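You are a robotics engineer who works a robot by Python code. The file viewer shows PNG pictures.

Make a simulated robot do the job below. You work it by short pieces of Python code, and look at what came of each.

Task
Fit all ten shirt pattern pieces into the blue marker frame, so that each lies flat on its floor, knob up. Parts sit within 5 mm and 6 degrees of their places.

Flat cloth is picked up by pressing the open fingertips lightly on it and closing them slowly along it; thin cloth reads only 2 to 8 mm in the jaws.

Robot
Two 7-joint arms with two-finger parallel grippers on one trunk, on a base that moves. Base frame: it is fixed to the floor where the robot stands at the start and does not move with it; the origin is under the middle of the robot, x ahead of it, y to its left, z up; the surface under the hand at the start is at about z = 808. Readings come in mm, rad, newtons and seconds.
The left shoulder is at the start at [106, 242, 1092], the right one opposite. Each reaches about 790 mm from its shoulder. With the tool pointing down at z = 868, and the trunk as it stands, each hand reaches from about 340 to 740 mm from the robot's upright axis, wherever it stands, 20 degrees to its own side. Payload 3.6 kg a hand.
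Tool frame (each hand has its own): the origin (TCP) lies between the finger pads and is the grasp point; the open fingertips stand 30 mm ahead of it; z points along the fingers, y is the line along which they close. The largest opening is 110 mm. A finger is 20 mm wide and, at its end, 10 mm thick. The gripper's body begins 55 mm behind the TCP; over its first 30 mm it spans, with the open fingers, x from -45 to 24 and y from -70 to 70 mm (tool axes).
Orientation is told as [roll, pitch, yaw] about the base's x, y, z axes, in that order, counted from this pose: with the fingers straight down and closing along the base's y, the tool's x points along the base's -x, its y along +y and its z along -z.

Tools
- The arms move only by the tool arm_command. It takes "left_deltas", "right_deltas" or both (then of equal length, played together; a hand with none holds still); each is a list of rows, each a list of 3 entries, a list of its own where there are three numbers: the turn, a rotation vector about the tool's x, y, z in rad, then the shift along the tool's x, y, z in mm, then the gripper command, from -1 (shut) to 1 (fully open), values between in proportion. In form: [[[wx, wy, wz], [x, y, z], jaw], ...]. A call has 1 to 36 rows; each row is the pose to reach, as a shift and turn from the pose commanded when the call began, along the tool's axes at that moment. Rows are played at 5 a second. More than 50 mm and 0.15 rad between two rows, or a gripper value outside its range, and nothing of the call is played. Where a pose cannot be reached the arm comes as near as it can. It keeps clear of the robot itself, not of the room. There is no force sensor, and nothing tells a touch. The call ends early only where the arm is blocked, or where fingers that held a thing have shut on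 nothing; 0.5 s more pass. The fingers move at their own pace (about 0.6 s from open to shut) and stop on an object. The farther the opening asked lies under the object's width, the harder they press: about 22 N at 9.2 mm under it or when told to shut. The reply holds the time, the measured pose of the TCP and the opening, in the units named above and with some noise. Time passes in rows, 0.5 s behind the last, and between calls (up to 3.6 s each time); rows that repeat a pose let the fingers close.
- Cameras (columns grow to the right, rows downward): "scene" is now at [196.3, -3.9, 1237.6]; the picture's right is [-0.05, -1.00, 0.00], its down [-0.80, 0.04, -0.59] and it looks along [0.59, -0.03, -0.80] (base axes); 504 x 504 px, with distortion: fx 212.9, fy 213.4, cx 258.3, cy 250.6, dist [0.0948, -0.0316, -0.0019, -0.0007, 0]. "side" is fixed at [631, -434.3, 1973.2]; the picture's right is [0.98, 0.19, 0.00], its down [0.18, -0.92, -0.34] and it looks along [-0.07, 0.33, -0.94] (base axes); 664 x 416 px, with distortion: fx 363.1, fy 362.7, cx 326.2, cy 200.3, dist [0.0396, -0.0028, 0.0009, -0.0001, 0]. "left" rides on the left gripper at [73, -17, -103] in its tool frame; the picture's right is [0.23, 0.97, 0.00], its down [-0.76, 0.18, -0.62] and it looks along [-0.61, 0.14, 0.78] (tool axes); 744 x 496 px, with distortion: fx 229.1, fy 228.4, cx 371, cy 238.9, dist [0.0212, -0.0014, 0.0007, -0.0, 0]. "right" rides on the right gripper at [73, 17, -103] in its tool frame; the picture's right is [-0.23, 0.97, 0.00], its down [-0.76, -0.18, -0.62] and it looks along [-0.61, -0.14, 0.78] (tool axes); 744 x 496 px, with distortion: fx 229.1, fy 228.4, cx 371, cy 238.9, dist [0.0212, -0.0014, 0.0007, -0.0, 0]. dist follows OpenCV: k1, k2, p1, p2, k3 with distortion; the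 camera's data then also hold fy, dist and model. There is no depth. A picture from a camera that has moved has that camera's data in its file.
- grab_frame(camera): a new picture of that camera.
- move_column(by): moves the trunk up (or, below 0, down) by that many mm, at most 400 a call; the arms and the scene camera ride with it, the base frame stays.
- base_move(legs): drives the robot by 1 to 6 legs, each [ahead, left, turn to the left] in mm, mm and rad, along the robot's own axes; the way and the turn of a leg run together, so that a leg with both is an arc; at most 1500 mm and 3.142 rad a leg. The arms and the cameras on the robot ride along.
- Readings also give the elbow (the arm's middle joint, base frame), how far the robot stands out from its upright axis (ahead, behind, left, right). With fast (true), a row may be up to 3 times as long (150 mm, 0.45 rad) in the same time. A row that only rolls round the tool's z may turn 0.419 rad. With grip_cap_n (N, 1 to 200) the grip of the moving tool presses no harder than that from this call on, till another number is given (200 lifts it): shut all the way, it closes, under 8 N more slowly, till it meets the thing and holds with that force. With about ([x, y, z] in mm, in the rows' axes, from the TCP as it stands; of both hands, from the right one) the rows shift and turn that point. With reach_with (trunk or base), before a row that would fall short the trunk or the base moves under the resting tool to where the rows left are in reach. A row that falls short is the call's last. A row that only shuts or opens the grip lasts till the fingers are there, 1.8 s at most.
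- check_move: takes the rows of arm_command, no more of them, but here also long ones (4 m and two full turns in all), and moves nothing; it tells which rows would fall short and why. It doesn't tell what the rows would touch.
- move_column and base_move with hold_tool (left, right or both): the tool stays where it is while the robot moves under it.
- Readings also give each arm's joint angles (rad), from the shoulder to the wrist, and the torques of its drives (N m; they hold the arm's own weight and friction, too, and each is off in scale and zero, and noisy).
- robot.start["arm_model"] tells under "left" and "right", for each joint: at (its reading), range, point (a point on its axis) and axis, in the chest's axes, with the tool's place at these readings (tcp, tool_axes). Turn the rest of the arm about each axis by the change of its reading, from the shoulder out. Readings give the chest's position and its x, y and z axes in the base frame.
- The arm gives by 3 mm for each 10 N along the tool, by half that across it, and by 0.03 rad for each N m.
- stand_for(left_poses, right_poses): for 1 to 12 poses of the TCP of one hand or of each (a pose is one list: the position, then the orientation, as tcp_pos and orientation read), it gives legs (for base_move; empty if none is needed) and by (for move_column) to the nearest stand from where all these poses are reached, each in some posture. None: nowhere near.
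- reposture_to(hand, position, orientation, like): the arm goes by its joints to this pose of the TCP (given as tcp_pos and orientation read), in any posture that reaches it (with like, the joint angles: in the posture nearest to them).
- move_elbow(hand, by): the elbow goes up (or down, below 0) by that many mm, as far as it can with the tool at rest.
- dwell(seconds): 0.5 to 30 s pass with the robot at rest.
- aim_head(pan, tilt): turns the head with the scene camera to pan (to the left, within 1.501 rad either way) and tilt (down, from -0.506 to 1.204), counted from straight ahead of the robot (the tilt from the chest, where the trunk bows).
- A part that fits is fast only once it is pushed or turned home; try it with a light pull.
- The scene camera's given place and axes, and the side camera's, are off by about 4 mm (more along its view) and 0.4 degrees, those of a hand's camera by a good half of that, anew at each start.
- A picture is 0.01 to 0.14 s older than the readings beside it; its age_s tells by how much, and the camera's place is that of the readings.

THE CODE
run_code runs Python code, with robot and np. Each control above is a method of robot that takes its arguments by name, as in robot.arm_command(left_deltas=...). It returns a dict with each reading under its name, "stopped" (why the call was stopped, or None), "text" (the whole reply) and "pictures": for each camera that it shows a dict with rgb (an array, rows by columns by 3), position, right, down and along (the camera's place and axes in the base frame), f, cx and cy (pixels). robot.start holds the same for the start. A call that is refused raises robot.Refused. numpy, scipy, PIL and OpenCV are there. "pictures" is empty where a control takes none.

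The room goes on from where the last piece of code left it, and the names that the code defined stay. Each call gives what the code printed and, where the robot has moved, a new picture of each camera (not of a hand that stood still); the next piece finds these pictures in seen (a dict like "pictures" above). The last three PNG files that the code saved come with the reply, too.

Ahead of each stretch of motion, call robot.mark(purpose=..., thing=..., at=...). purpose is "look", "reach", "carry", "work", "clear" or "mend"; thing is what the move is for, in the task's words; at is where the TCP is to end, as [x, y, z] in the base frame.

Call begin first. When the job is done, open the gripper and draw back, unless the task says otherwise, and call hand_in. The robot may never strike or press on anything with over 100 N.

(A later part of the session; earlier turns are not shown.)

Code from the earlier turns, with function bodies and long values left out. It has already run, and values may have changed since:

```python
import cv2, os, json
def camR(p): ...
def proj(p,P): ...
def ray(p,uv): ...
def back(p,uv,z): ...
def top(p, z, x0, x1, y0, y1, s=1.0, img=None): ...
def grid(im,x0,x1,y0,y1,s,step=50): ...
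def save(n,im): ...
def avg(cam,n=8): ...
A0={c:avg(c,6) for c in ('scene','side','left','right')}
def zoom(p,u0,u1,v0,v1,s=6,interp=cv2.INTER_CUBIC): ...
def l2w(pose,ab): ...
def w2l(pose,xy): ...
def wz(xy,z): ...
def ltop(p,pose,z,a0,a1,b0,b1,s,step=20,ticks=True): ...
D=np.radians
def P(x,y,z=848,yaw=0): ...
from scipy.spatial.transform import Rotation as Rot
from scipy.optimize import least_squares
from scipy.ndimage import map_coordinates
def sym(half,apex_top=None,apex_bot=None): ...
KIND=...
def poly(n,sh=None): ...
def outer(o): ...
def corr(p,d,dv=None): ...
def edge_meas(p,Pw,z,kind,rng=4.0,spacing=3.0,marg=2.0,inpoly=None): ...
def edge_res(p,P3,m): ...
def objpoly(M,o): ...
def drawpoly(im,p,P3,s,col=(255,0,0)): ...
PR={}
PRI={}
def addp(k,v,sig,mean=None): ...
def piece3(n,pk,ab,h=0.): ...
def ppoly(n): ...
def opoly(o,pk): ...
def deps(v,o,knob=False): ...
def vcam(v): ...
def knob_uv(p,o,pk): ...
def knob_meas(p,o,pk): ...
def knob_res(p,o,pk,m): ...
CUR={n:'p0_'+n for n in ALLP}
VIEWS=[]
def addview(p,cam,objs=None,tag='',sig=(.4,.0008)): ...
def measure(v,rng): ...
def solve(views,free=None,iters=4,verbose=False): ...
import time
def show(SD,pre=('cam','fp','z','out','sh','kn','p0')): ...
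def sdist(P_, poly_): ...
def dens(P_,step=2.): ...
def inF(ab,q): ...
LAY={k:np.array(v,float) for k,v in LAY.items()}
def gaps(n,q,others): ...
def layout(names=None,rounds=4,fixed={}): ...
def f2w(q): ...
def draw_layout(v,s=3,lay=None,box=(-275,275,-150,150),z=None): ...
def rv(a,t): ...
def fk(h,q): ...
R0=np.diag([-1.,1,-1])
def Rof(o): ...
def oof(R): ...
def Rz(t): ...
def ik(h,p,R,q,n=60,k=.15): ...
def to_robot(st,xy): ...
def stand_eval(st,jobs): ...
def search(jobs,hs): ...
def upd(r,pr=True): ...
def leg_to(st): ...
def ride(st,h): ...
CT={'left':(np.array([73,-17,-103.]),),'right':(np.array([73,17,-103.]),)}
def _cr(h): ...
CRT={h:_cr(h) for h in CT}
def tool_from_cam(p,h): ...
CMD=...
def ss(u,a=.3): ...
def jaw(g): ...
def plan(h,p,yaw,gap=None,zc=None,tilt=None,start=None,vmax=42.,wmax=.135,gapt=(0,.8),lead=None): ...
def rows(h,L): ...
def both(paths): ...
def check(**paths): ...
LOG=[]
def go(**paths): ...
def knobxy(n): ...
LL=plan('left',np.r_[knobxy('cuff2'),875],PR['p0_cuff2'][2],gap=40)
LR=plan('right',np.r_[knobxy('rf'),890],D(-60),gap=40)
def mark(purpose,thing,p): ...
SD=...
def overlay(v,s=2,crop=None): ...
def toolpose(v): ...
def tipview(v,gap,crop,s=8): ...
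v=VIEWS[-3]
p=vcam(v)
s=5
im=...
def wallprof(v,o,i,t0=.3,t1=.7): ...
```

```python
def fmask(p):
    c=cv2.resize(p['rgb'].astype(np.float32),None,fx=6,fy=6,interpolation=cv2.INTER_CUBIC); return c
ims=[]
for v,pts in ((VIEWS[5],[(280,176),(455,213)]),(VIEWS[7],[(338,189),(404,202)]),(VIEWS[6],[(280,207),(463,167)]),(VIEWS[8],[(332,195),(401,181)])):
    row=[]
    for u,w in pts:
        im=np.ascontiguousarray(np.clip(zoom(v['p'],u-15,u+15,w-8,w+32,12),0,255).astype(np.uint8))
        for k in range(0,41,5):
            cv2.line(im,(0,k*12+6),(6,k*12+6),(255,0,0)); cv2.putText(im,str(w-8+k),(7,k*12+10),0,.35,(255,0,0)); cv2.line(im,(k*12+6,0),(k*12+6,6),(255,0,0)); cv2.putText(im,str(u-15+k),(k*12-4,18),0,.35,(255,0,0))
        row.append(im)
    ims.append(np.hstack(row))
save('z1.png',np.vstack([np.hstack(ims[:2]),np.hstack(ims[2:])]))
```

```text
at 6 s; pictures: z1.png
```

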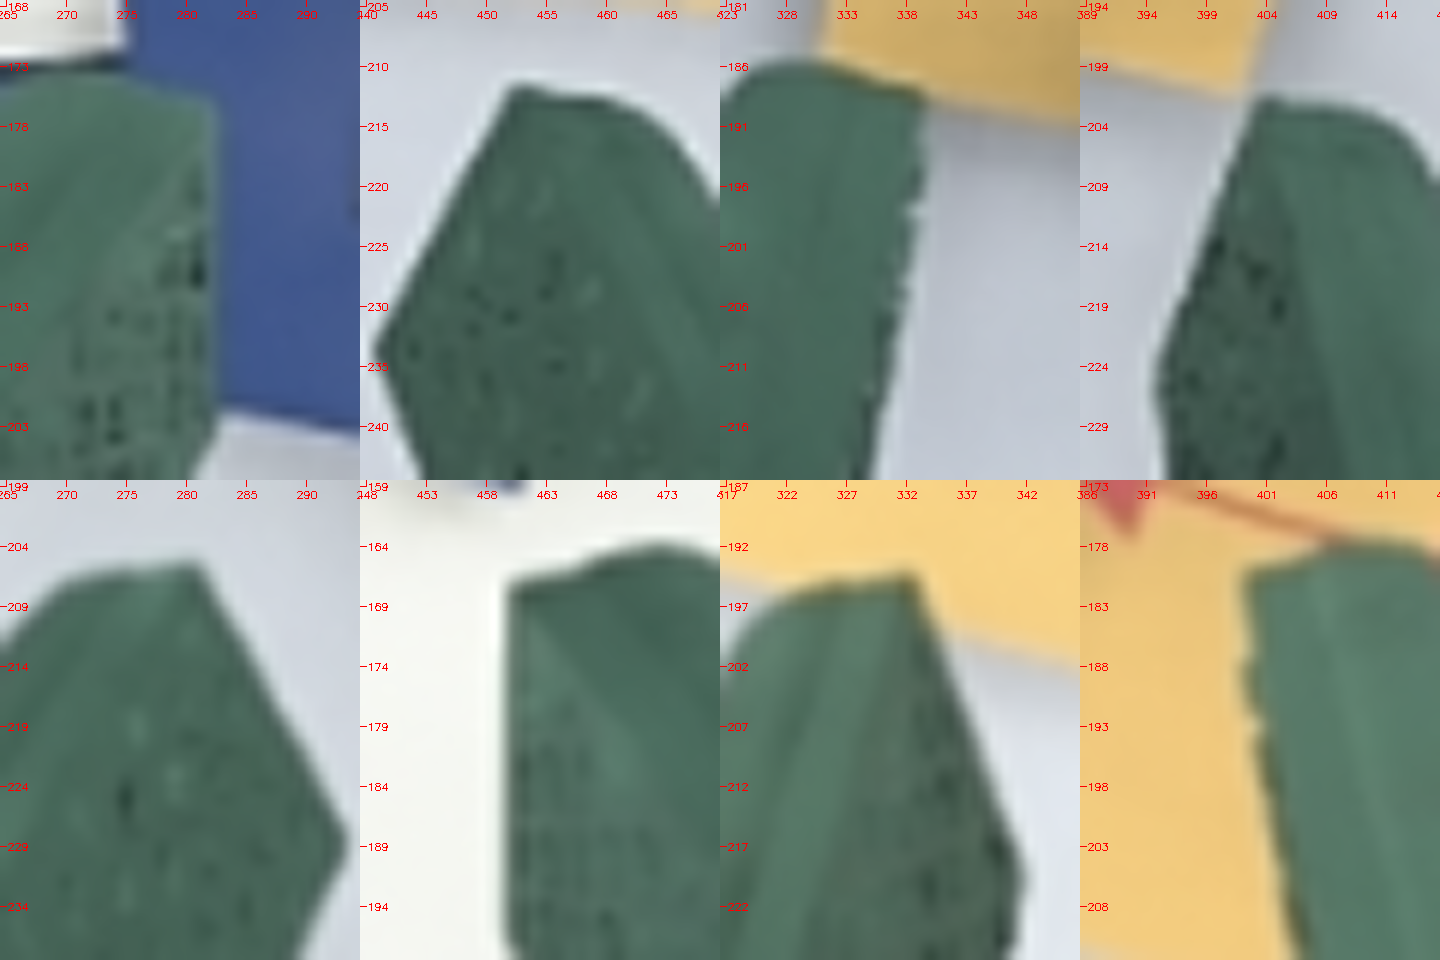

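```python
def camtool(h):
    p=dict(A0[h]); p['position']=CT[h][0]; p['right'],p['down'],p['along']=CRT[h]; return corr(p,PR['cam_'+h])
obs={'left':[(-55,(282.6,175.8),(282.8,203)),(55,(452,211.3),(440.4,233.5)),(-20,(339.6,188.2),None),(20,(403.2,201.2),(394.3,224.5))],
     'right':[(-55,(281.2,205.1),(293.7,228.5)),(55,(459.6,166.9),(459.4,195.5)),(-20,(332.8,194),(342,219)),(20,(399,180),None)]}
for h in obs:
    p=camtool(h)
    def f(x):
        r=[]
        for y,a,b in obs[h]:
            yy=y+np.sign(y)*x[3]+x[1]
            r+=list(proj(p,[x[0]+x[4],yy,x[2]])-a)
            if b: r+=list((proj(p,[x[0]-x[4],yy,x[2]])-b)*[1,.4])
        return r
    s=least_squares(f,[0,0,30,0,10]); print(h,'x,y,z,recess,halfwidth',s.x,np.abs(s.fun).max())
```

```text
left x,y,z,recess,halfwidth [-1.66 -1.02 28.35  1.07  9.69] 0.2594627555430691
right x,y,z,recess,halfwidth [-0.48 -0.18 28.4   0.8   9.43] 0.17285495294576095
at 6 s; pictures: none, as the robot has not moved
```

```python
import inspect
addp('tip',[29.5,.9,9.6],[.5,1,1])
def tipres(h):
    p=camtool(h); z,rc,hw=PR['tip']; r=[]
    for y,a,b in obs[h]:
        yy=y+np.sign(y)*rc; r+=list(proj(p,[hw,yy,z])-a)
        if b: r+=list((proj(p,[-hw,yy,z])-b)*[1,.4])
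    return np.array(r)
EXTRA=[(lambda h=h:tipres(h),['cam_'+h,'tip'],np.full(14,.7)) for h in obs]
def solve(views,free=None,iters=4,verbose=False,extra=True):
    blocks=list(EXTRA) if extra else []
    for v in views:
        for o,m in v['m'].items():
            sg=np.where((m[:,4]>.15)&(m[:,4]<2.6),.6,.35)*np.sqrt(1+np.bincount(m[:,0].astype(int))[m[:,0].astype(int)]/6)*(1.3 if v['cam'] in('scene','side') else 1)
            blocks.append((lambda v=v,o=o,m=m:edge_res(vcam(v),opoly(o,v['objs'][o])[0],m)-bias(v,o,m),deps(v,o)+['bias_'+v['cam']],sg))
        for o,m in v['k'].items():
            blocks.append((lambda v=v,o=o,m=m:knob_res(vcam(v),o,v['objs'][o],m)-PR['kbias'][0],deps(v,o,True)+['kbias'],np.full(len(m),.9)))
    keys=[]
    for f,d,s in blocks:
        for k in d:
            if k not in keys and (free is None or free(k)): keys.append(k)
    off={};n=0
    for k in keys: off[k]=n; n+=len(PR[k])
    for it in range(iters):
        H=np.zeros((n,n)); g=np.zeros(n); allr=[]
        for f,d,sg in blocks:
            if not any(k in off for k in d): continue
            r=f(); allr.append(r); idx=[];J=[]
            for k in d:
                if k not in off: continue
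                for i in range(len(PR[k])):
                    e=1e-5; PR[k][i]+=e; J.append((f()-r)/e); PR[k][i]-=e; idx.append(off[k]+i)
            J=np.array(J).T; cs=[3,1.5,.8][it] if (it<3 and iters>3) else .6
            w=1/(1+(r/cs)**2)/sg**2
            H[np.ix_(idx,idx)]+=J.T@(J*w[:,None]); g[idx]+=J.T@(w*r)
        for k in keys:
            mu,s=PRI[k]; i=np.arange(off[k],off[k]+len(mu)); H[i,i]+=1/s**2; g[i]+=(PR[k]-mu)/s**2
        dx=-np.linalg.solve(H,g)
        for k in keys: PR[k]+=dx[off[k]:off[k]+len(PR[k])]
    r=np.concatenate(allr)
    if verbose: print('n',len(r),'mad %.3f'%(np.median(np.abs(r))*1.48))
    sd=np.sqrt(np.diag(np.linalg.inv(H)))
    return {k:sd[off[k]:off[k]+len(PR[k])] for k in keys}
for c in('scene','side','left','right'): addp('bias_'+c,np.zeros(6),.25)
addp('kbias',[0],.7)
def bias(v,o,m): return PR['bias_'+v['cam']][(3 if o in('open','out') else 0)+(m[:,4]>.15).astype(int)+(m[:,4]>2.6).astype(int)]
PRI['zp']=(np.array([805.]),np.array([1.]))
for rng in(2,2):
    for v in VIEWS: measure(v,rng)
    SD=solve(VIEWS,None,3,True)
show(SD,('cam','fp','z','out','p0_cuff2','p0_rf','kn','sh_','bias','kb','tip'))
layout(rounds=3)
```

```text
n 7897 mad 0.147
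n 7884 mad 0.148
bias_left [-0.15  0.21  0.01  0.09  0.11 -0.08] +- [0.08 0.09 0.14 0.08 0.09 0.1 ]
bias_right [-0.09  0.29 -0.03 -0.09 -0.08 -0.07] +- [0.09 0.1  0.18 0.07 0.08 0.2 ]
bias_scene [-0.29  0.1   0.   -0.08  0.03  0.  ] +- [0.07 0.08 0.25 0.06 0.08 0.25]
bias_side [-0.12 -0.02  0.    0.   -0.14  0.  ] +- [0.07 0.12 0.25 0.07 0.14 0.25]
cam_left [ 0.92 -2.46 -3.85 -1.46  3.13 -0.24] +- [0.22 0.39 0.69 0.84 0.79 0.82]
cam_right [ 2.19  0.21  4.28 -2.78 -4.15 -4.12] +- [0.2  0.39 0.63 0.99 0.86 0.83]
cam_scene [ 1.14 -0.09  3.25 -1.55 -1.01 -6.31] +- [0.52 0.56 0.68 0.84 0.88 0.85]
cam_side [ 3.3  -0.92 -3.73 -0.59  5.23 -5.01] +- [2.24 1.89 1.16 1.45 1.81 1.09]
fp [479.68 -76.88   9.77] +- [0.43 0.26 0.05]
kbias [0.41] +- [0.08]
kn_back [-0.    1.77] +- [0.01 1.07]
kn_collar [-0.   -0.26] +- [0.01 1.04]
kn_cuff [-0.  0.] +- [0.01 0.01]
kn_front [0.21 0.25] +- [0.47 0.73]
kn_pocket [-0.    0.86] +- [0.01 1.3 ]
kn_sleeve [0.   0.75] +- [0.01 0.89]
kn_yoke [ 0.   -1.34] +- [0.01 1.11]
knob [ 6.3 17.6] +- [0.16 0.29]
out [259.91 138.03] +- [0.22 0.17]
p0_cuff2 [303.06 285.44  -7.18] +- [0.51 0.35 0.31]
p0_rf [ 507.47 -496.8     0.2 ] +- [0.86 0.64 0.47]
sh_back [ 69.45 -82.7   69.55  48.7   56.57  56.2   51.02  72.23  48.99  96.73] +- 
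sh_collar [ 49.53 -14.84  57.88  14.64  11.46 -11.19] +- [0.43 1.03 0.5  1.11 1.1  1.04]
sh_cuff [30.34 12.44] +- [0.12 0.12]
sh_front [-35.23 -89.73  38.64 -89.73  38.46  41.13  26.03  49.85  19.68  68.87  21.07  97.52 -12.36 108.95 -18.66  93.73 -35.62  85.39] +- 
sh_pocket [ 21.46 -21.38  21.33  15.    25.04] +- [0.45 1.24 0.46 1.33 1.4 ]
sh_sleeve [ 31.61 -79.98  51.3   50.91  33.74  59.85  18.78  76.65  82.71] +- 
sh_yoke [ 49.33 -17.46  52.34   7.23  19.62  18.94  11.74  11.93] +- 
tip [29.35  0.92  9.51] +- [0.45 0.22 0.24]
zf [813.63] +- [0.66]
zp [804.9] +- [0.66]
back [-171.76  -22.97] {'frame': np.float64(0.0), 'yoke': np.float64(0.6), 'lf': np.float64(0.8)}
yoke [-171.8    91.77] {'frame': np.float64(0.1), 'back': np.float64(0.6)}
lf [-62.88 -15.93] {'frame': np.float64(0.1), 'back': np.float64(0.8), 'rf': np.float64(0.8), 'cuff1': np.float64(1.4)}
rf [12.14 29.6 ] {'frame': np.float64(0.5), 'lf': np.float64(0.8), 'cuff2': np.float64(1.2), 'slA': np.float64(1.4), 'collar': np.float64(2.0)}
cuff1 [-64.15 106.84] {'frame': np.float64(0.3), 'lf': np.float64(1.5)}
cuff2 [ 11.1 -93. ] {'frame': np.float64(0.6), 'rf': np.float64(1.4)}
slA [100.25 -25.7 ] {'frame': np.float64(0.5), 'rf': np.float64(1.4), 'slB': np.float64(1.1)}
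slB [189.08 -22.9 ] {'frame': np.float64(0.4), 'slA': np.float64(1.1), 'pocket': np.float64(1.0)}
collar [107.25 104.37] {'frame': np.float64(0.3), 'rf': np.float64(2.0)}
pocket [189.37  79.46] {'frame': np.float64(0.7), 'slB': np.float64(1.0)}
at 6 s; pictures: none, as the robot has not moved
```

```python
NAME={'back':'back','yoke':'yoke','lf':'left front','rf':'right front','slA':'sleeve','slB':'sleeve','collar':'collar','cuff1':'cuff','cuff2':'cuff','pocket':'pocket'}
def thing(n): return NAME[n]+' pattern piece'
ZG=838.5
def grip(h,n,off=np.zeros(3),tilt=None):
    p=np.r_[knobxy(n),ZG]-off
    L=plan(h,p,CMD[h]['yaw'],gap=26,tilt=tilt,gapt=(0,1)); L.append(dict(L[-1],gap=0.))
    mark('reach',thing(n),p); return go(**{h:L})
def held_view(h,n,tag,prev=None,nimg=4):
    """picture with the piece in the hand; prev: earlier view with the piece at the same place in the hand"""
    v=addview(avg(h,nimg),h,tag=tag,sig=(.6,.0012)); k='h%d_%s'%(len(VIEWS)-1,n)
    if prev is None: q=np.r_[PR[CUR[n]],PR['zp'][0],0,0]
    else:
        t0,R0_=toolpose(prev); t1,R1=toolpose(v); pp,Rp=pose6(PR[prev['objs'][n]])
        q=unpose6(t1+R1@R0_.T@(pp-t0),R1@R0_.T@Rp)
    addp(k,q,[3,3,.05,.7,.012,.012]); v['objs'][n]=k
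    fr=lambda kk:kk in(k,v['dv'])
    for rng in(5,2):
        measure(v,rng); SD=solve([v],fr,4)
    return v
def pose6(q):
    a=np.array([np.sin(q[2]),-np.cos(q[2]),q[4]]); b=np.array([np.cos(q[2]),np.sin(q[2]),q[5]]); a/=np.linalg.norm(a); b/=np.linalg.norm(b)
    return np.array([q[0],q[1],q[3]]),np.stack([a,b,np.cross(a,b)],1)
def unpose6(p,R): return np.array([p[0],p[1],np.arctan2(R[1,1],R[0,1]),p[2],R[2,0],R[2,1]])
def wrap(a): return (a+np.pi)%(2*np.pi)-np.pi
def inhand(v,n):
    t,R=toolpose(v); pp,Rp=pose6(PR[v['objs'][n]]); return R.T@(pp-t),R.T@Rp
grip('left','cuff2')
vg=held_view('left','cuff2','grip')
q=PR[vg['objs']['cuff2']]; print(q*[1,1,57.3,1,57.3,57.3],inhand(vg,'cuff2')[0],PR[vg['dv']],toolpose(vg)[0]-CMD['left']['p'])
def carry_plan(h,n,vg,turn,clear=3.,zc=885.):
    q=PR[vg['objs'][n]]; T=f2w(LAY[n]); dy=turn+wrap(T[2]-q[2]-turn); t,R=toolpose(vg)
    p=np.r_[T[:2],PR['zf'][0]+5+clear]+Rz(dy)@(t-pose6(q)[0])
    return plan(h,p,CMD[h]['yaw']+dy,zc=zc)
L=carry_plan('left','cuff2',vg,0); 
for w in L: print(w['p'],round(w['yaw'],3))
check(left=L);
save('z1.png',overlay(vg,4,(200,550,100,320)))
```

```text
left 5 rows t 8.0 cmd [303.06 285.44 838.5 ] -7.29 err [-0.06  0.26  0.4 ] [-3.1  -0.61  1.31] gap 12.7 q [1.744, 1.543, -1.712, 2.053, 1.974, -1.656, 0.71] chest [69.5, -201.9, 1097.0]
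[303.08 285.09  -7.07 805.29  -0.09  -0.12] [-0.36 -0.06 32.39] [-0.55 -0.27 -1.1   0.    0.   -0.  ] [-0.34 -0.1  -0.82]
[303.06 285.44 843.53] -0.127
[303.17 284.92 858.63] -0.127
[305.47 274.6  876.51] -0.119
[310.7  251.06 884.55] -0.101
[318.79 214.66 885.  ] -0.074
[327.75 174.34 885.  ] -0.043
[336.71 134.02 885.  ] -0.013
[345.67  93.69 885.  ] 0.018
[354.64  53.37 885.  ] 0.048
[363.6   13.05 885.  ] 0.079
[372.56 -27.27 885.  ] 0.109
[380.93 -64.93 885.  ] 0.137
[386.56 -90.24 881.35] 0.157
[ 389.25 -102.34  869.81] 0.166
[ 389.5  -103.48  857.97] 0.167
[ 389.5  -103.48  854.02] 0.167
16 rows: every row is in reach
at 8 s; pictures: scene, left, side, z1.png
```

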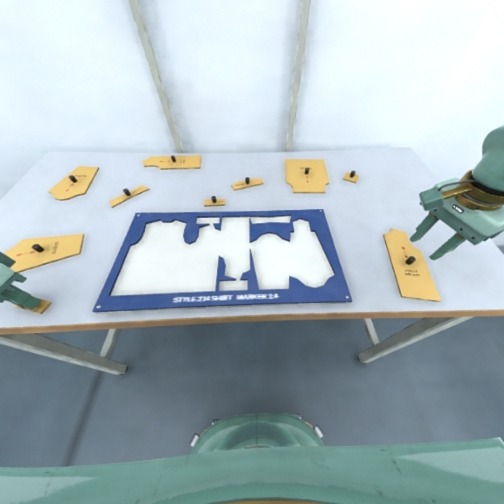

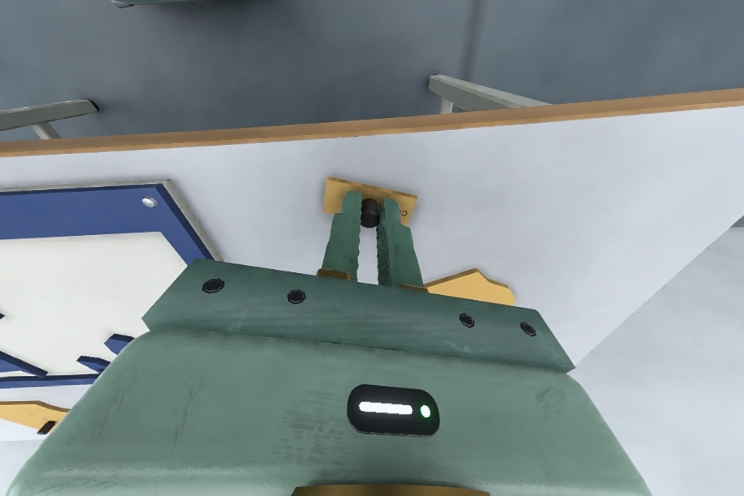

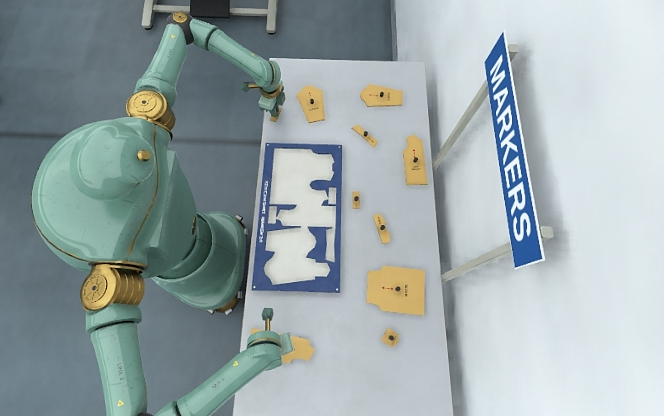

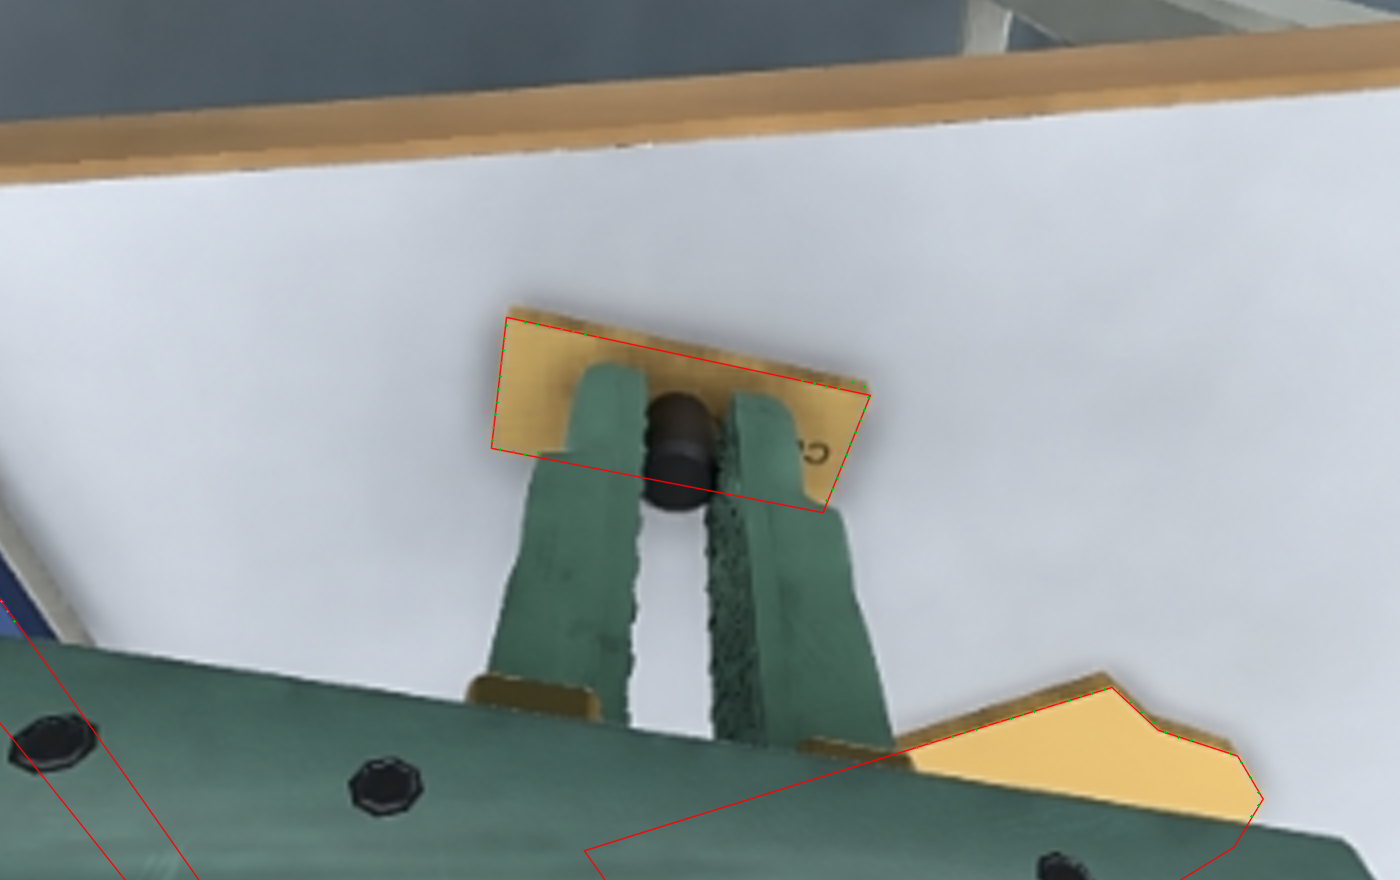

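```python
def placepos(n): return np.r_[f2w(LAY[n])[:2],ZG+8]
mark('carry',thing('cuff2'),placepos('cuff2'))
go(left=L); CUR['cuff2']=None
vh=held_view('left','cuff2','hover',vg)
def relF(q): return np.r_[w2l(PR['fp'],q[:2]),wrap(q[2]-PR['fp'][2])]
def report(v,n):
    q=PR[v['objs'][n]]; e=relF(q)-LAY[n]; e[2]=np.degrees(wrap(e[2])); h=v['cam']
    print(v['tag'],n,'off place (a,b,deg)',e,'top over rim %.2f'%(q[3]-PR['zf'][0]),'tilt deg',np.degrees(q[4:]),'inhand',inhand(v,n)[0],np.degrees(Rot.from_matrix(R0@inhand(v,n)[1]).as_euler('ZYX')),'tool-cmd',toolpose(v)[0]-CMD[h]['p'],Rot.from_matrix(toolpose(v)[1]@CMD[h]['R'].T).as_rotvec()*1000,'dv',PR[v['dv']]*[1,1,1,1e3,1e3,1e3])
report(vh,'cuff2')
save('z1.png',overlay(vh,4,(200,550,100,320)))
```

```text
left 16 rows t 11.5 cmd [ 389.5  -103.48  854.02] 9.54 err [-0.4  -0.92  0.78] [1.14 5.26 1.42] gap 12.7 q [1.868, 0.351, -1.782, 1.99, 2.035, -1.646, 2.121] chest [69.7, -202.2, 1096.9]
hover cuff2 off place (a,b,deg) [ 0.32 -0.22  0.13] top over rim 8.56 tilt deg [-0.52 -0.4 ] inhand [-0.21 -0.13 31.79] [-89.74   0.35  -0.22] tool-cmd [ 0.13 -0.46 -0.04] [2.36 3.46 1.66] dv [-0.04 -0.47  0.24  0.19 -1.96 -1.04]
at 12 s; pictures: scene, left, side, z1.png
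```

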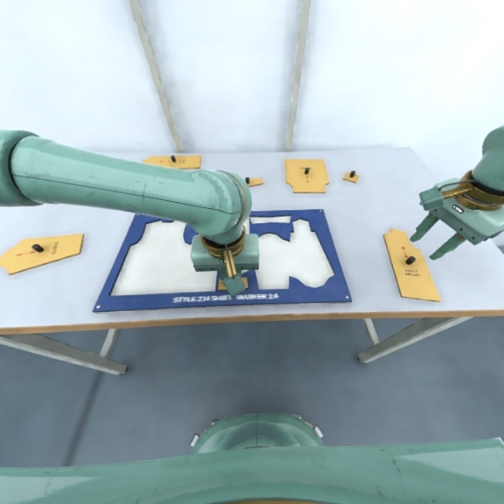

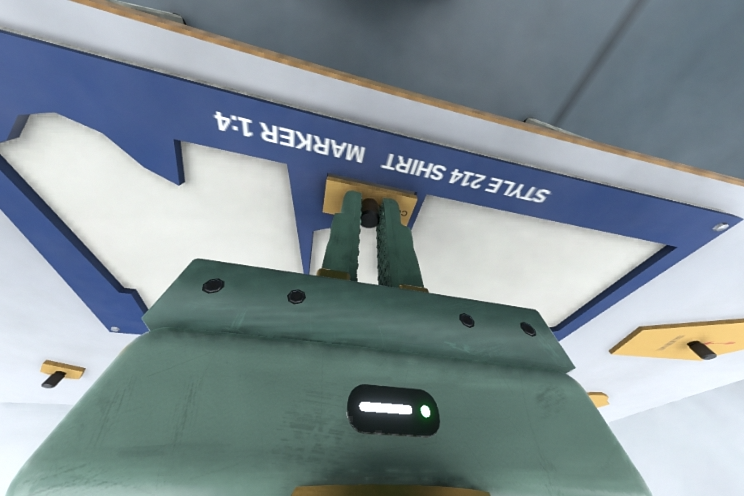

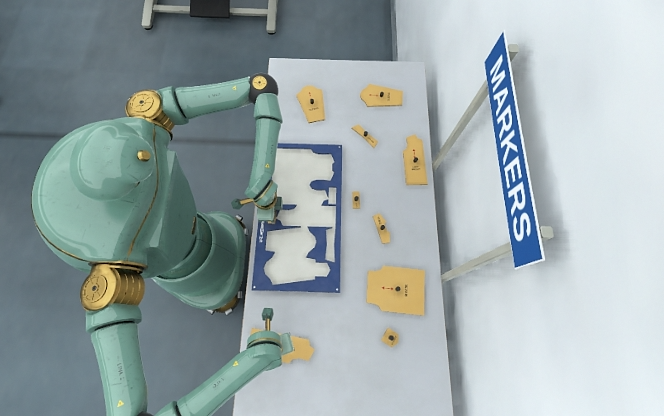

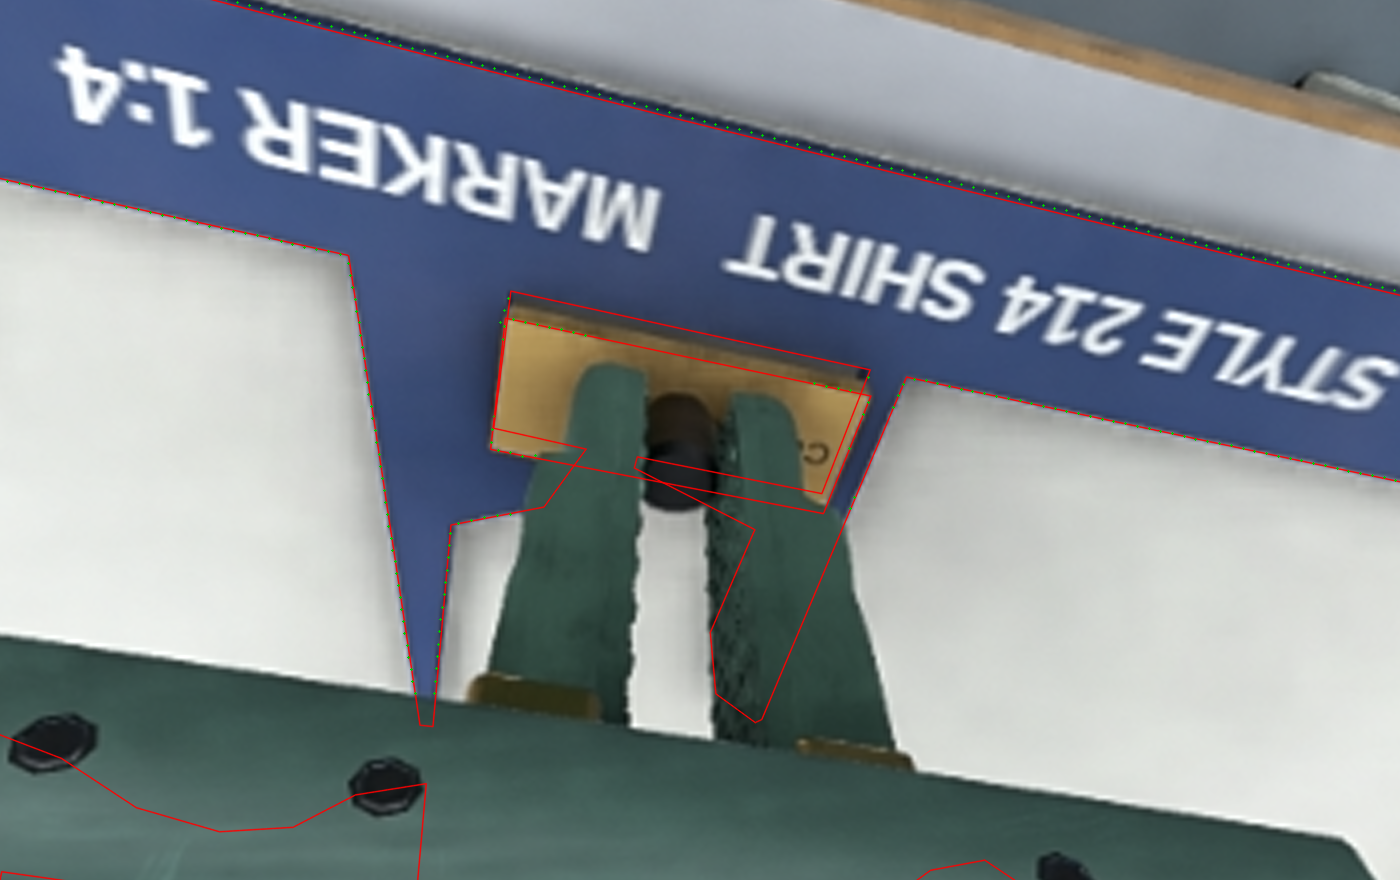

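```python
addp('th',[5.,5.6],[.3,.6])
def edge_meas(p,P3,kind,rng=4.0,spacing=3.0,marg=2.0,th=5.,bottom=True,ridge=True,hide=[]):
    """rows: edge,t,u,v,type (0 far top edge, 1 foot of a visible wall, 2 top of a visible wall), wall px"""
    img=p['rgb']; n=len(P3); E=[];T=[]; ts=np.linspace(0,1,60)
    UV=proj(p,P3[:,None]+(np.roll(P3,-1,0)-P3)[:,None]*ts[None,:,None])
    for i in range(n):
        seg=np.linalg.norm(np.diff(UV[i],axis=0),axis=1); seg=np.nan_to_num(np.minimum(seg,60)); cum=np.r_[0,np.cumsum(seg)]; L=cum[-1]
        if L<2*marg+0.3: continue
        k=max(1,int((L-2*marg)/spacing)+1); s_=np.linspace(marg,L-marg,k) if k>1 else np.array([L/2])
        T+=list(np.interp(s_,cum,ts)); E+=[i]*k
    if not E: return np.zeros((0,6))
    E=np.array(E);T=np.array(T); a=P3[E]; b=P3[(E+1)%n]; X=a+(b-a)*T[:,None]
    d=(b-a)/np.linalg.norm(b-a,axis=1,keepdims=True); no=np.stack([d[:,1],-d[:,0],0*d[:,0]],-1)
    uv=proj(p,X); ut=proj(p,X+d*.2)-uv; un=proj(p,X+no*.2)-uv
    ut/=np.linalg.norm(ut,axis=1,keepdims=True); N=np.stack([ut[:,1],-ut[:,0]],-1); N*=np.sign((N*un).sum(1))[:,None]
    ub=proj(p,X-[0,0,th]); wall=((ub-uv)*N).sum(1)
    H,W=img.shape[:2]; out=[]; s=np.arange(-rng-3,rng+3.51,0.25)
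    ok=np.isfinite(uv).all(1)&(uv[:,0]>6)&(uv[:,0]<W-7)&(uv[:,1]>6)&(uv[:,1]<H-7)&np.isfinite(wall)
    for hp in hide:
        if np.isfinite(hp).all(): ok&=(sdist(np.nan_to_num(uv),hp)>3)&(sdist(np.nan_to_num(ub),hp)>3)
    def profs(U,idx):
        pr=0
        for o in(-0.9,0,0.9):
            pts=U[idx,None,:]+s[None,:,None]*N[idx,None,:]+o*ut[idx,None,:]
            pr=pr+np.stack([map_coordinates(img[...,c],[pts[...,1],pts[...,0]],order=1,mode='nearest') for c in range(3)],-1)/3
        return pr
    def mat(c):
        sm=c.sum(-1)+1
        if kind=='y': return ((c[...,0]-c[...,2])/sm>0.11)&(c[...,0]>80)&(c[...,0]>c[...,1])
        return ((c[...,2]-c[...,0])/sm>0.13)&((c[...,2]-c[...,1])/sm>0.085)
    U=np.where((wall>0)[:,None],ub,uv)
    idx=np.where(ok&((wall<=0)|bottom))[0]
    for j,c in zip(idx,profs(U,idx) if len(idx) else []):
        good=mat(c); tr=np.where(good[:-1]&~good[1:]&(np.abs(s[:-1])<=rng+.5))[0]
        if len(tr)==0: continue
        k=tr[np.argmin(np.abs(s[tr]))]
        if k<8 or k+12>len(s) or not good[k-7:k+1].all() or good[k+1:k+11].any(): continue
        ct=c[k-7:k-4].mean(0); cb=c[k+8:k+11].mean(0)
        if (cb[1]-cb[0]>0.05*cb.sum() and cb[1]>cb[2]-3) or (cb.sum()<170 and cb[2]<1.3*cb[0]): continue
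        w=max(wall[j],0)
        if kind=='y':
            v=np.array([1.,0,-1]); ci=ct@v
            if w<2: ci*=1-.3*min(w,2-w)
            lo=cb@v
        else:
            v=np.array([-1.,-.5,.3]); ci=ct@v; lo=cb@v
            if w<2: ci*=1-.3*min(w,2-w)
        if ci-lo<40: continue
        f=(c@v-lo)/(ci-lo)
        cr=np.where((f[:-1]>=.5)&(f[1:]<.5))[0]; cr=cr[np.abs(cr-k)<=6]
        if len(cr)==0: continue
        m=cr[np.argmin(np.abs(cr-k))]; s0=s[m]+.25*(f[m]-.5)/(f[m]-f[m+1])
        out.append([E[j],T[j],*(U[j]+s0*N[j]),int(wall[j]>0),wall[j]])
    idx=np.where(ok&(wall>3)&ridge)[0]
    for j,c in zip(idx,profs(uv,idx) if len(idx) else []):
        l=c.sum(1); g=np.r_[np.zeros(3),l[:-6]-l[6:],np.zeros(3)]*(np.abs(s)<=min(rng,2.5)); k=int(np.argmax(g))
        if k<8 or k+8>len(s) or not mat(c[k-7:k+7]).all(): continue
        hi=l[k-7:k-4].mean(); lo=l[k+4:k+7].mean()
        if lo>.78*hi: continue
        f=(l-lo)/(hi-lo); cr=np.where((f[:-1]>=.5)&(f[1:]<.5))[0]; cr=cr[np.abs(cr-k)<=4]
        if len(cr)==0: continue
        m=cr[0]; s0=s[m]+.25*(f[m]-.5)/(f[m]-f[m+1]); out.append([E[j],T[j],*(uv[j]+s0*N[j]),2,wall[j]])
    return np.array(out).reshape(-1,6)
def edge_res(p,P3,m,th):
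    E=m[:,0].astype(int); a=P3[E]; b=P3[(E+1)%len(P3)]; X=a+(b-a)*m[:,1:2]; X[:,2]-=th*(m[:,4]==1)
    d=(b-a)/np.linalg.norm(b-a,axis=1,keepdims=True)
    U=proj(p,np.stack([X,X+d*.2])); uv=U[0]; ut=U[1]-uv; ut/=np.linalg.norm(ut,axis=1,keepdims=True)
    e=m[:,2:4]-uv
    return np.nan_to_num(e[:,1]*ut[:,0]-e[:,0]*ut[:,1])
def isF(o): return int(o in('open','out'))
def bias(v,o,m): return PR['bias_'+v['cam']][3*isF(o)+m[:,4].astype(int)]
def eres(v,o,m): return edge_res(vcam(v),opoly(o,v['objs'][o])[0],m,PR['th'][isF(o)])-bias(v,o,m)
def measure(v,rng):
    p=vcam(v); v['m']={}; v['k']={}
    held=[(o,proj(p,piece3(o,pk,dens(ppoly(o),10),hh))) for o,pk in v['objs'].items() if pk and pk[0]=='h' for hh in(0,-5.)]
    for o,pk in v['objs'].items():
        if pk is None: continue
        P3,k=opoly(o,pk); placed=pk.startswith('p1') or (pk[0]=='h' and v.get('seated'))
        m=edge_meas(p,P3,k,rng,th=PR['th'][isF(o)],bottom=not(o=='out' or placed),ridge=not placed,hide=[hp for oo,hp in held if oo!=o])
        if o=='open' and len(m):
            Q=PR['open'].reshape(-1,2)[::-1]; E=m[:,0].astype(int); X=Q[E]+(Q[(E+1)%len(Q)]-Q[E])*m[:,1:2]; keep=np.ones(len(m),bool)
            for n,pn in v['objs'].items():
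                if pn and pn.startswith('p1'): keep&=~((sdist(X,inF(ppoly(n),LAY[n]))<3)&(m[:,4]>0))
            m=m[keep]
        if len(m)>=3: v['m'][o]=m
        if k=='y' and len(PR[pk])==3 and len(m)>=3:
            km=knob_meas(p,o,pk)
            if km is not None and np.abs(knob_res(p,o,pk,km)).max()<rng+1.5: v['k'][o]=km
def solve(views,free=None,iters=4,verbose=False,extra=True):
    blocks=list(EXTRA) if extra else []
    for v in views:
        for o,m in v['m'].items():
            gi=(m[:,0]*3+m[:,4]).astype(int)
            sg=np.array([.3,.45,.45])[m[:,4].astype(int)]*np.sqrt(1+np.bincount(gi)[gi]/8)*(1.4 if v['cam'] in('scene','side') else 1)
            blocks.append((lambda v=v,o=o,m=m:eres(v,o,m),deps(v,o)+['bias_'+v['cam'],'th'],sg))
        for o,m in v['k'].items():
            blocks.append((lambda v=v,o=o,m=m:knob_res(vcam(v),o,v['objs'][o],m)-PR['kbias'][0],deps(v,o,True)+['kbias'],np.full(len(m),.9)))
    keys=[]
    for f,d,s in blocks:
        for k in d:
            if k not in keys and (free is None or free(k)): keys.append(k)
    off={};n=0
    for k in keys: off[k]=n; n+=len(PR[k])
    for it in range(iters):
        H=np.zeros((n,n)); g=np.zeros(n); allr=[]
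        for f,d,sg in blocks:
            if not any(k in off for k in d): continue
            r=f(); allr.append(r); idx=[];J=[]
            for k in d:
                if k not in off: continue
                for i in range(len(PR[k])):
                    e=1e-5; PR[k][i]+=e; J.append((f()-r)/e); PR[k][i]-=e; idx.append(off[k]+i)
            J=np.array(J).T; cs=[3,1.5,.8][it] if (it<3 and iters>3) else .5
            w=1/(1+(r/cs)**2)/sg**2
            H[np.ix_(idx,idx)]+=J.T@(J*w[:,None]); g[idx]+=J.T@(w*r)
        for k in keys:
            mu,s=PRI[k]; i=np.arange(off[k],off[k]+len(mu)); H[i,i]+=1/s**2; g[i]+=(PR[k]-mu)/s**2
        dx=-np.linalg.solve(H,g)
        for k in keys: PR[k]+=dx[off[k]:off[k]+len(PR[k])]
    r=np.concatenate(allr)
    if verbose: print('n',len(r),'mad %.3f'%(np.median(np.abs(r))*1.48))
    sd=np.sqrt(np.diag(np.linalg.inv(H)))
    return {k:sd[off[k]:off[k]+len(PR[k])] for k in keys}
for v in VIEWS:
    if v['cam']!='side': PRI[v['dv']]=(np.zeros(6),np.array([.55]*3+[.0012]*3))
k=vg['objs']['cuff2']; PRI[k][1][3:]=[.2,.003,.003]
t=time.time()
for rng in(2,1.5):
    for v in VIEWS: measure(v,rng)
    SD=solve(VIEWS,None,3,True)
print(time.time()-t)
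show(SD,('cam','fp','z','out','kno','sh_','bias','kb','tip','th'))
layout(rounds=3); report(vg,'cuff2'); report(vh,'cuff2')
print(PR['open'].reshape(-1,2).round(1).tolist())
save('z1.png',overlay(vh,2))
```

```text
n 9322 mad 0.101
n 9276 mad 0.103
7.521835565567017
bias_left [-0.13  0.03  0.02 -0.04 -0.07 -0.03] +- [0.07 0.07 0.1  0.07 0.07 0.08]
bias_right [-0.17 -0.22  0.07 -0.16 -0.15  0.04] +- [0.08 0.09 0.18 0.06 0.06 0.16]
bias_scene [-0.3  -0.13  0.   -0.16 -0.11  0.  ] +- [0.06 0.07 0.25 0.05 0.06 0.25]
bias_side [-0.07  0.    0.   -0.09  0.01  0.  ] +- [0.08 0.09 0.25 0.08 0.09 0.25]
cam_left [ 0.89 -2.71 -3.41 -1.85  3.02  0.33] +- [0.22 0.33 0.5  0.69 0.75 0.81]
cam_right [ 2.2   0.09  4.77 -2.33 -4.37 -3.93] +- [0.22 0.35 0.49 1.04 1.   0.96]
cam_scene [ 0.96 -0.01  3.76 -1.74 -0.72 -6.08] +- [0.53 0.54 0.58 0.9  0.95 0.95]
cam_side [ 2.87 -0.06 -3.2  -0.11  5.68 -4.39] +- [2.16 1.86 1.2  1.39 1.73 1.05]
fp [479.71 -76.71   9.74] +- [0.39 0.27 0.05]
kbias [0.34] +- [0.08]
knob [ 6.24 17.13] +- [0.16 0.25]
out [259.75 138.03] +- [0.19 0.14]
sh_back [ 69.25 -82.57  69.25  48.72  56.59  56.23  50.44  72.28  49.43  96.5 ] +- 
sh_collar [ 49.51 -14.99  58.53  14.87  11.19 -11.13] +- [0.37 1.   0.41 1.03 1.02 1.01]
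sh_cuff [30.51 12.5 ] +- [0.09 0.07]
sh_front [-35.44 -89.9   38.67 -90.07  38.71  41.12  26.3   50.11  19.84  68.8   21.44  97.59 -12.54 109.28 -19.29  93.6  -35.71  85.41] +- 
sh_pocket [ 21.32 -21.14  21.32  14.62  25.43] +- [0.32 1.15 0.33 1.23 1.29]
sh_sleeve [ 31.54 -80.26  51.41  50.92  33.6   59.98  18.48  76.87  82.72] +- 
sh_yoke [ 49.79 -17.77  52.23   7.04  19.74  19.67  11.65  11.72] +- 
th [4.42 5.8 ] +- [0.13 0.09]
tip [29.48  0.81  9.53] +- [0.44 0.2  0.24]
zf [813.52] +- [0.38]
zp [804.7] +- [0.38]
back [-171.72  -23.1 ] {'frame': np.float64(0.5), 'yoke': np.float64(0.5), 'lf': np.float64(0.9)}
yoke [-171.69   91.65] {'frame': np.float64(0.3), 'back': np.float64(0.5)}
lf [-62.82 -15.77] {'frame': np.float64(0.1), 'back': np.float64(0.9), 'rf': np.float64(0.7), 'cuff1': np.float64(0.8)}
rf [12.32 29.65] {'frame': np.float64(-0.0), 'lf': np.float64(0.7), 'cuff2': np.float64(0.9), 'slA': np.float64(1.1), 'collar': np.float64(0.9)}
cuff1 [-63.74 106.81] {'frame': np.float64(0.5), 'lf': np.float64(1.1)}
cuff2 [ 11.25 -93.  ] {'frame': np.float64(0.4), 'rf': np.float64(1.1)}
slA [100.33 -25.31] {'frame': np.float64(0.5), 'rf': np.float64(1.0), 'slB': np.float64(1.0)}
slB [189.12 -22.7 ] {'frame': np.float64(0.2), 'slA': np.float64(1.0), 'pocket': np.float64(1.0)}
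collar [107.2  104.44] {'frame': np.float64(0.4), 'rf': np.float64(0.9)}
pocket [189.47  79.72] {'frame': np.float64(0.7), 'slB': np.float64(1.0)}
grip cuff2 off place (a,b,deg) [-397.86  -19.65  -16.83] top over rim -8.61 tilt deg [-0.   -0.01] inhand [-0.58  0.01 33.04] [-89.85   0.24  -0.05] tool-cmd [-86.78 388.96 -16.07] [  -4.16   -0.75 -292.95] dv [-0.55 -0.15 -0.83  1.12  0.99 -0.12]
hover cuff2 off place (a,b,deg) [ 0.17 -0.25  0.32] top over rim 8.07 tilt deg [-0.12 -0.06] inhand [-0.14 -0.06 32.57] [-89.6   -0.03   0.1 ] tool-cmd [ 0.2  -0.28  0.14] [1.98 3.26 1.99] dv [ 0.02 -0.27  0.43 -0.18 -2.17 -0.71]
[[-242.0, -106.2], [-26.6, -106.2], [-26.6, -14.9], [-25.5, -13.4], [-14.0, -21.0], [-8.0, -39.5], [-9.8, -68.2], [16.0, -77.1], [15.9, -79.8], [-19.9, -79.8], [-19.9, -106.2], [42.2, -106.2], [42.5, -80.1], [25.6, -79.7], [31.3, -64.4], [48.3, -56.1], [48.5, 4.5], [51.3, 4.6], [68.1, -106.3], [132.3, -106.2], [137.3, -74.4], [155.0, -83.2], [170.0, -100.1], [189.2, -106.2], [208.1, -100.1], [222.5, -84.1], [241.3, -73.7], [221.6, 58.1], [211.7, 58.2], [211.7, 95.2], [189.4, 105.9], [167.3, 95.3], [167.2, 58.2], [157.1, 57.7], [152.1, 26.2], [134.4, 35.2], [119.6, 51.9], [100.3, 58.1], [81.1, 52.0], [65.6, 34.7], [48.6, 26.4], [48.5, 110.2], [50.5, 110.2], [57.5, 88.6], [106.5, 92.8], [157.5, 88.8], [166.7, 120.1], [106.4, 116.1], [47.2, 120.2], [-26.7, 120.2], [-26.9, 69.9], [-43.3, 78.1], [-49.6, 93.8], [-32.5, 93.6], [-32.5, 119.9], [-95.1, 120.0], [-94.8, 93.8], [-59.6, 93.8], [-59.4, 90.9], [-84.7, 82.1], [-83.0, 53.0], [-89.1, 34.6], [-101.9, 26.3], [-114.5, 33.8], [-120.5, 49.8], [-121.7, 71.6], [-118.6, 98.9], [-152.0, 111.7], [-160.8, 104.0], [-183.2, 103.9], [-191.4, 111.7], [-224.7, 98.9], [-221.8, 71.8], [-223.2, 48.2], [-229.4, 33.4], [-241.9, 25.9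]]
at 12 s; pictures: z1.png
```

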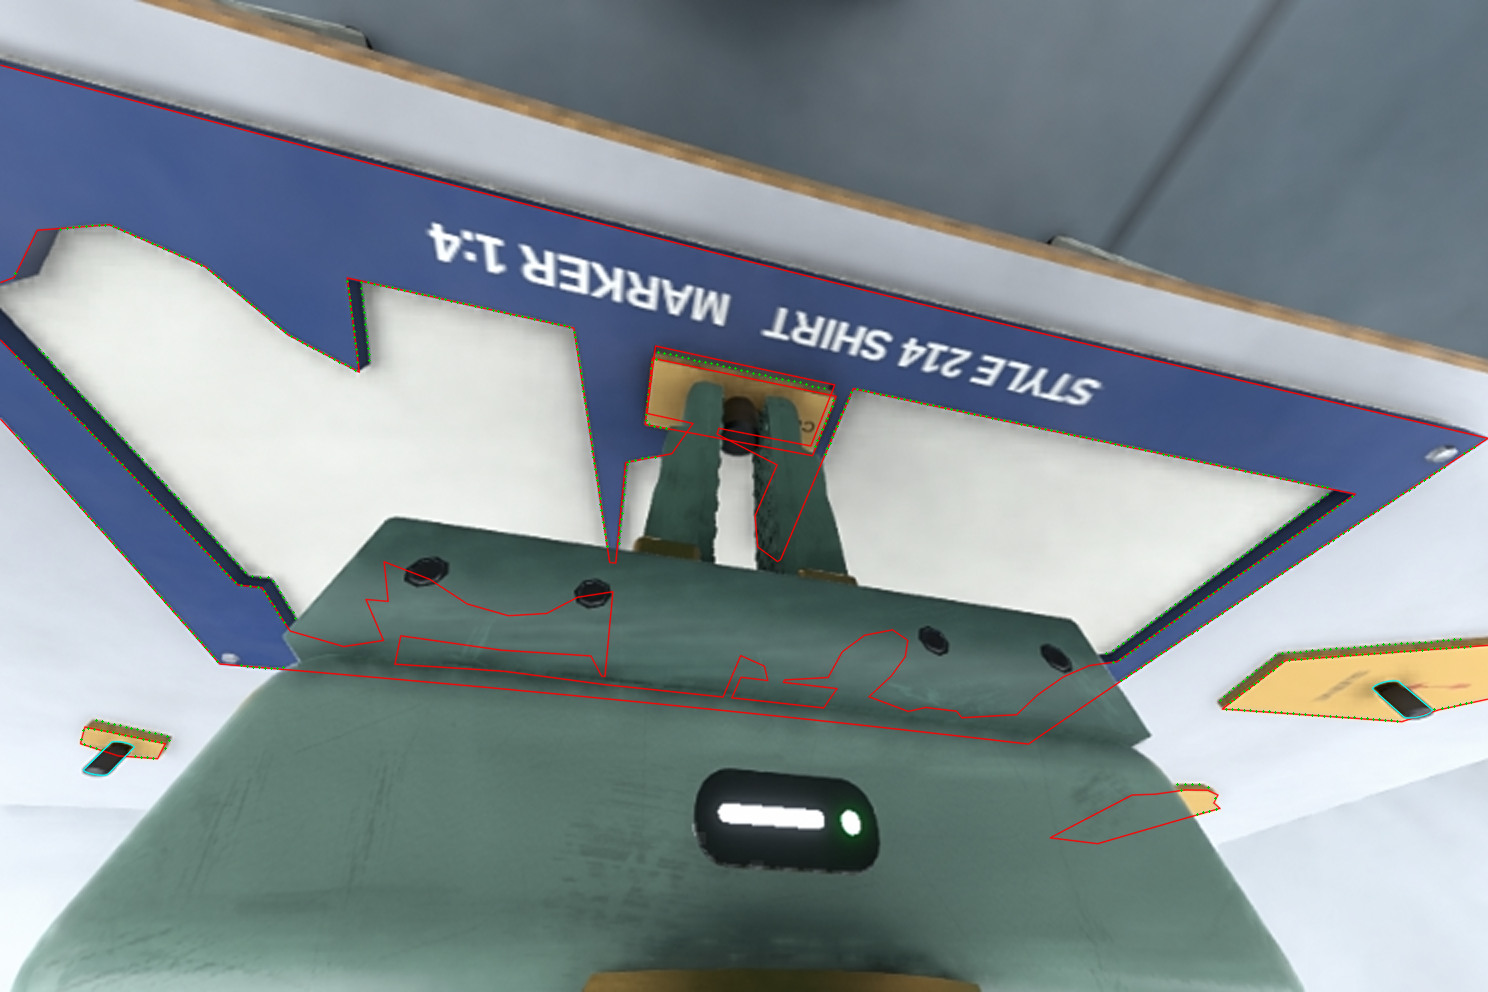

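```python
def predict(v,prev,n):
    t0,R0_=toolpose(prev); t1,R1=toolpose(v); pp,Rp=pose6(PR[prev['objs'][n]])
    return unpose6(t1+R1@R0_.T@(pp-t0),R1@R0_.T@Rp)
def refit(v,n,prev,sig):
    k=v['objs'][n]; fr=lambda kk:kk in(k,v['dv'])
    for rng in(5,2,1.5):
        measure(v,rng); solve([v],fr,4,extra=False)
        if prev is not None:
            q=predict(v,prev,n); q[2]=PR[k][2]+wrap(q[2]-PR[k][2]); PRI[k]=(q,np.array(sig,float))
    return solve([v],fr,2,extra=False)
def held_view(h,n,tag,prev=None,nimg=4,seated=False):
    v=addview(avg(h,nimg),h,tag=tag,sig=(.6,.0013)); k='h%d_%s'%(len(VIEWS)-1,n); v['seated']=seated; v['cmd']=dict(CMD[h])
    q=np.r_[PR[CUR[n]],PR['zp'][0],0,0] if prev is None else predict(v,prev,n)
    sig=[3,3,.05,.15,.002,.002] if prev is None else ([1,1,.02,.5,.03,.03] if seated else [1,1,.02,.15,.01,.01])
    addp(k,q,sig); v['objs'][n]=k; refit(v,n,prev,sig)
    return v
refit(vh,'cuff2',vg,[1,1,.02,.15,.01,.01]); report(vh,'cuff2')
def lower(h,n,v,ztop,nrows=4,target=None,level=True):
    q=PR[v['objs'][n]]; T=f2w(LAY[n] if target is None else target); pp,Rp=pose6(q); t,R=toolpose(v); c=CMD[h]
    pt,Rt=pose6(np.r_[T,ztop,0,0]); w=Rot.from_matrix(Rt@Rp.T).as_rotvec()
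    if not level: w[:2]=0
    dR=Rot.from_rotvec(w).as_matrix(); dp=pt+dR@(t-pp)-t; L=[]
    for i in range(nrows):
        u=min(1,(i+1)/max(1,nrows//3)); uz=ss((i+1)/nrows,.4)
        L.append(dict(p=c['p']+dp*[u,u,uz],R=Rot.from_rotvec(w*u).as_matrix()@c['R'],yaw=c['yaw']+w[2]*u,gap=c['gap']))
    print('shift',dp,'turn deg',np.degrees(w)); return go(**{h:L})
ZSEAT=PR['zp'][0]+8-.3
mark('carry',thing('cuff2'),placepos('cuff2'))
r=lower('left','cuff2',vh,ZSEAT,level=False); print(r['left_joint torques'])
vs=held_view('left','cuff2','seat',vh,seated=True); report(vs,'cuff2')
save('z1.png',np.vstack([zoom(vs['p'],270,470,150,250,6),overlay(vs,6,(270,470,150,250))]))
```

```text
hover cuff2 off place (a,b,deg) [ 0.16 -0.05  0.24] top over rim 7.67 tilt deg [-0.24  0.17] inhand [-0.34 -0.05 32.96] [-89.69   0.1    0.33] tool-cmd [ 0.21 -0.28  0.14] [2.01 3.22 2.01] dv [ 0.02 -0.28  0.42 -0.16 -2.21 -0.69]
shift [ 0.02  0.17 -8.79] turn deg [ 0.    0.   -0.24]
left 4 rows t 12.5 cmd [ 389.52 -103.31  845.23] 9.31 err [ 0.58 -0.59  1.77] [1.15 5.26 5.52] gap 12.7 q [1.848, 0.351, -1.791, 1.984, 2.011, -1.637, 2.115] chest [69.5, -202.1, 1097.0]
[12.6, 0.81, 6.61, -0.25, -0.08, 0.06, -0.13]
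seat cuff2 off place (a,b,deg) [ 0.3   0.83 -0.1 ] top over rim 0.59 tilt deg [-2.12 -0.1 ] inhand [-0.85 -0.33 32.19] [-90.01   1.95   0.06] tool-cmd [ 0.52 -0.26  1.08] [2.46 3.28 5.92] dv [ 0.56 -0.52 -0.34  1.66  0.29  0.43]
at 12 s; pictures: scene, left, side, z1.png
```

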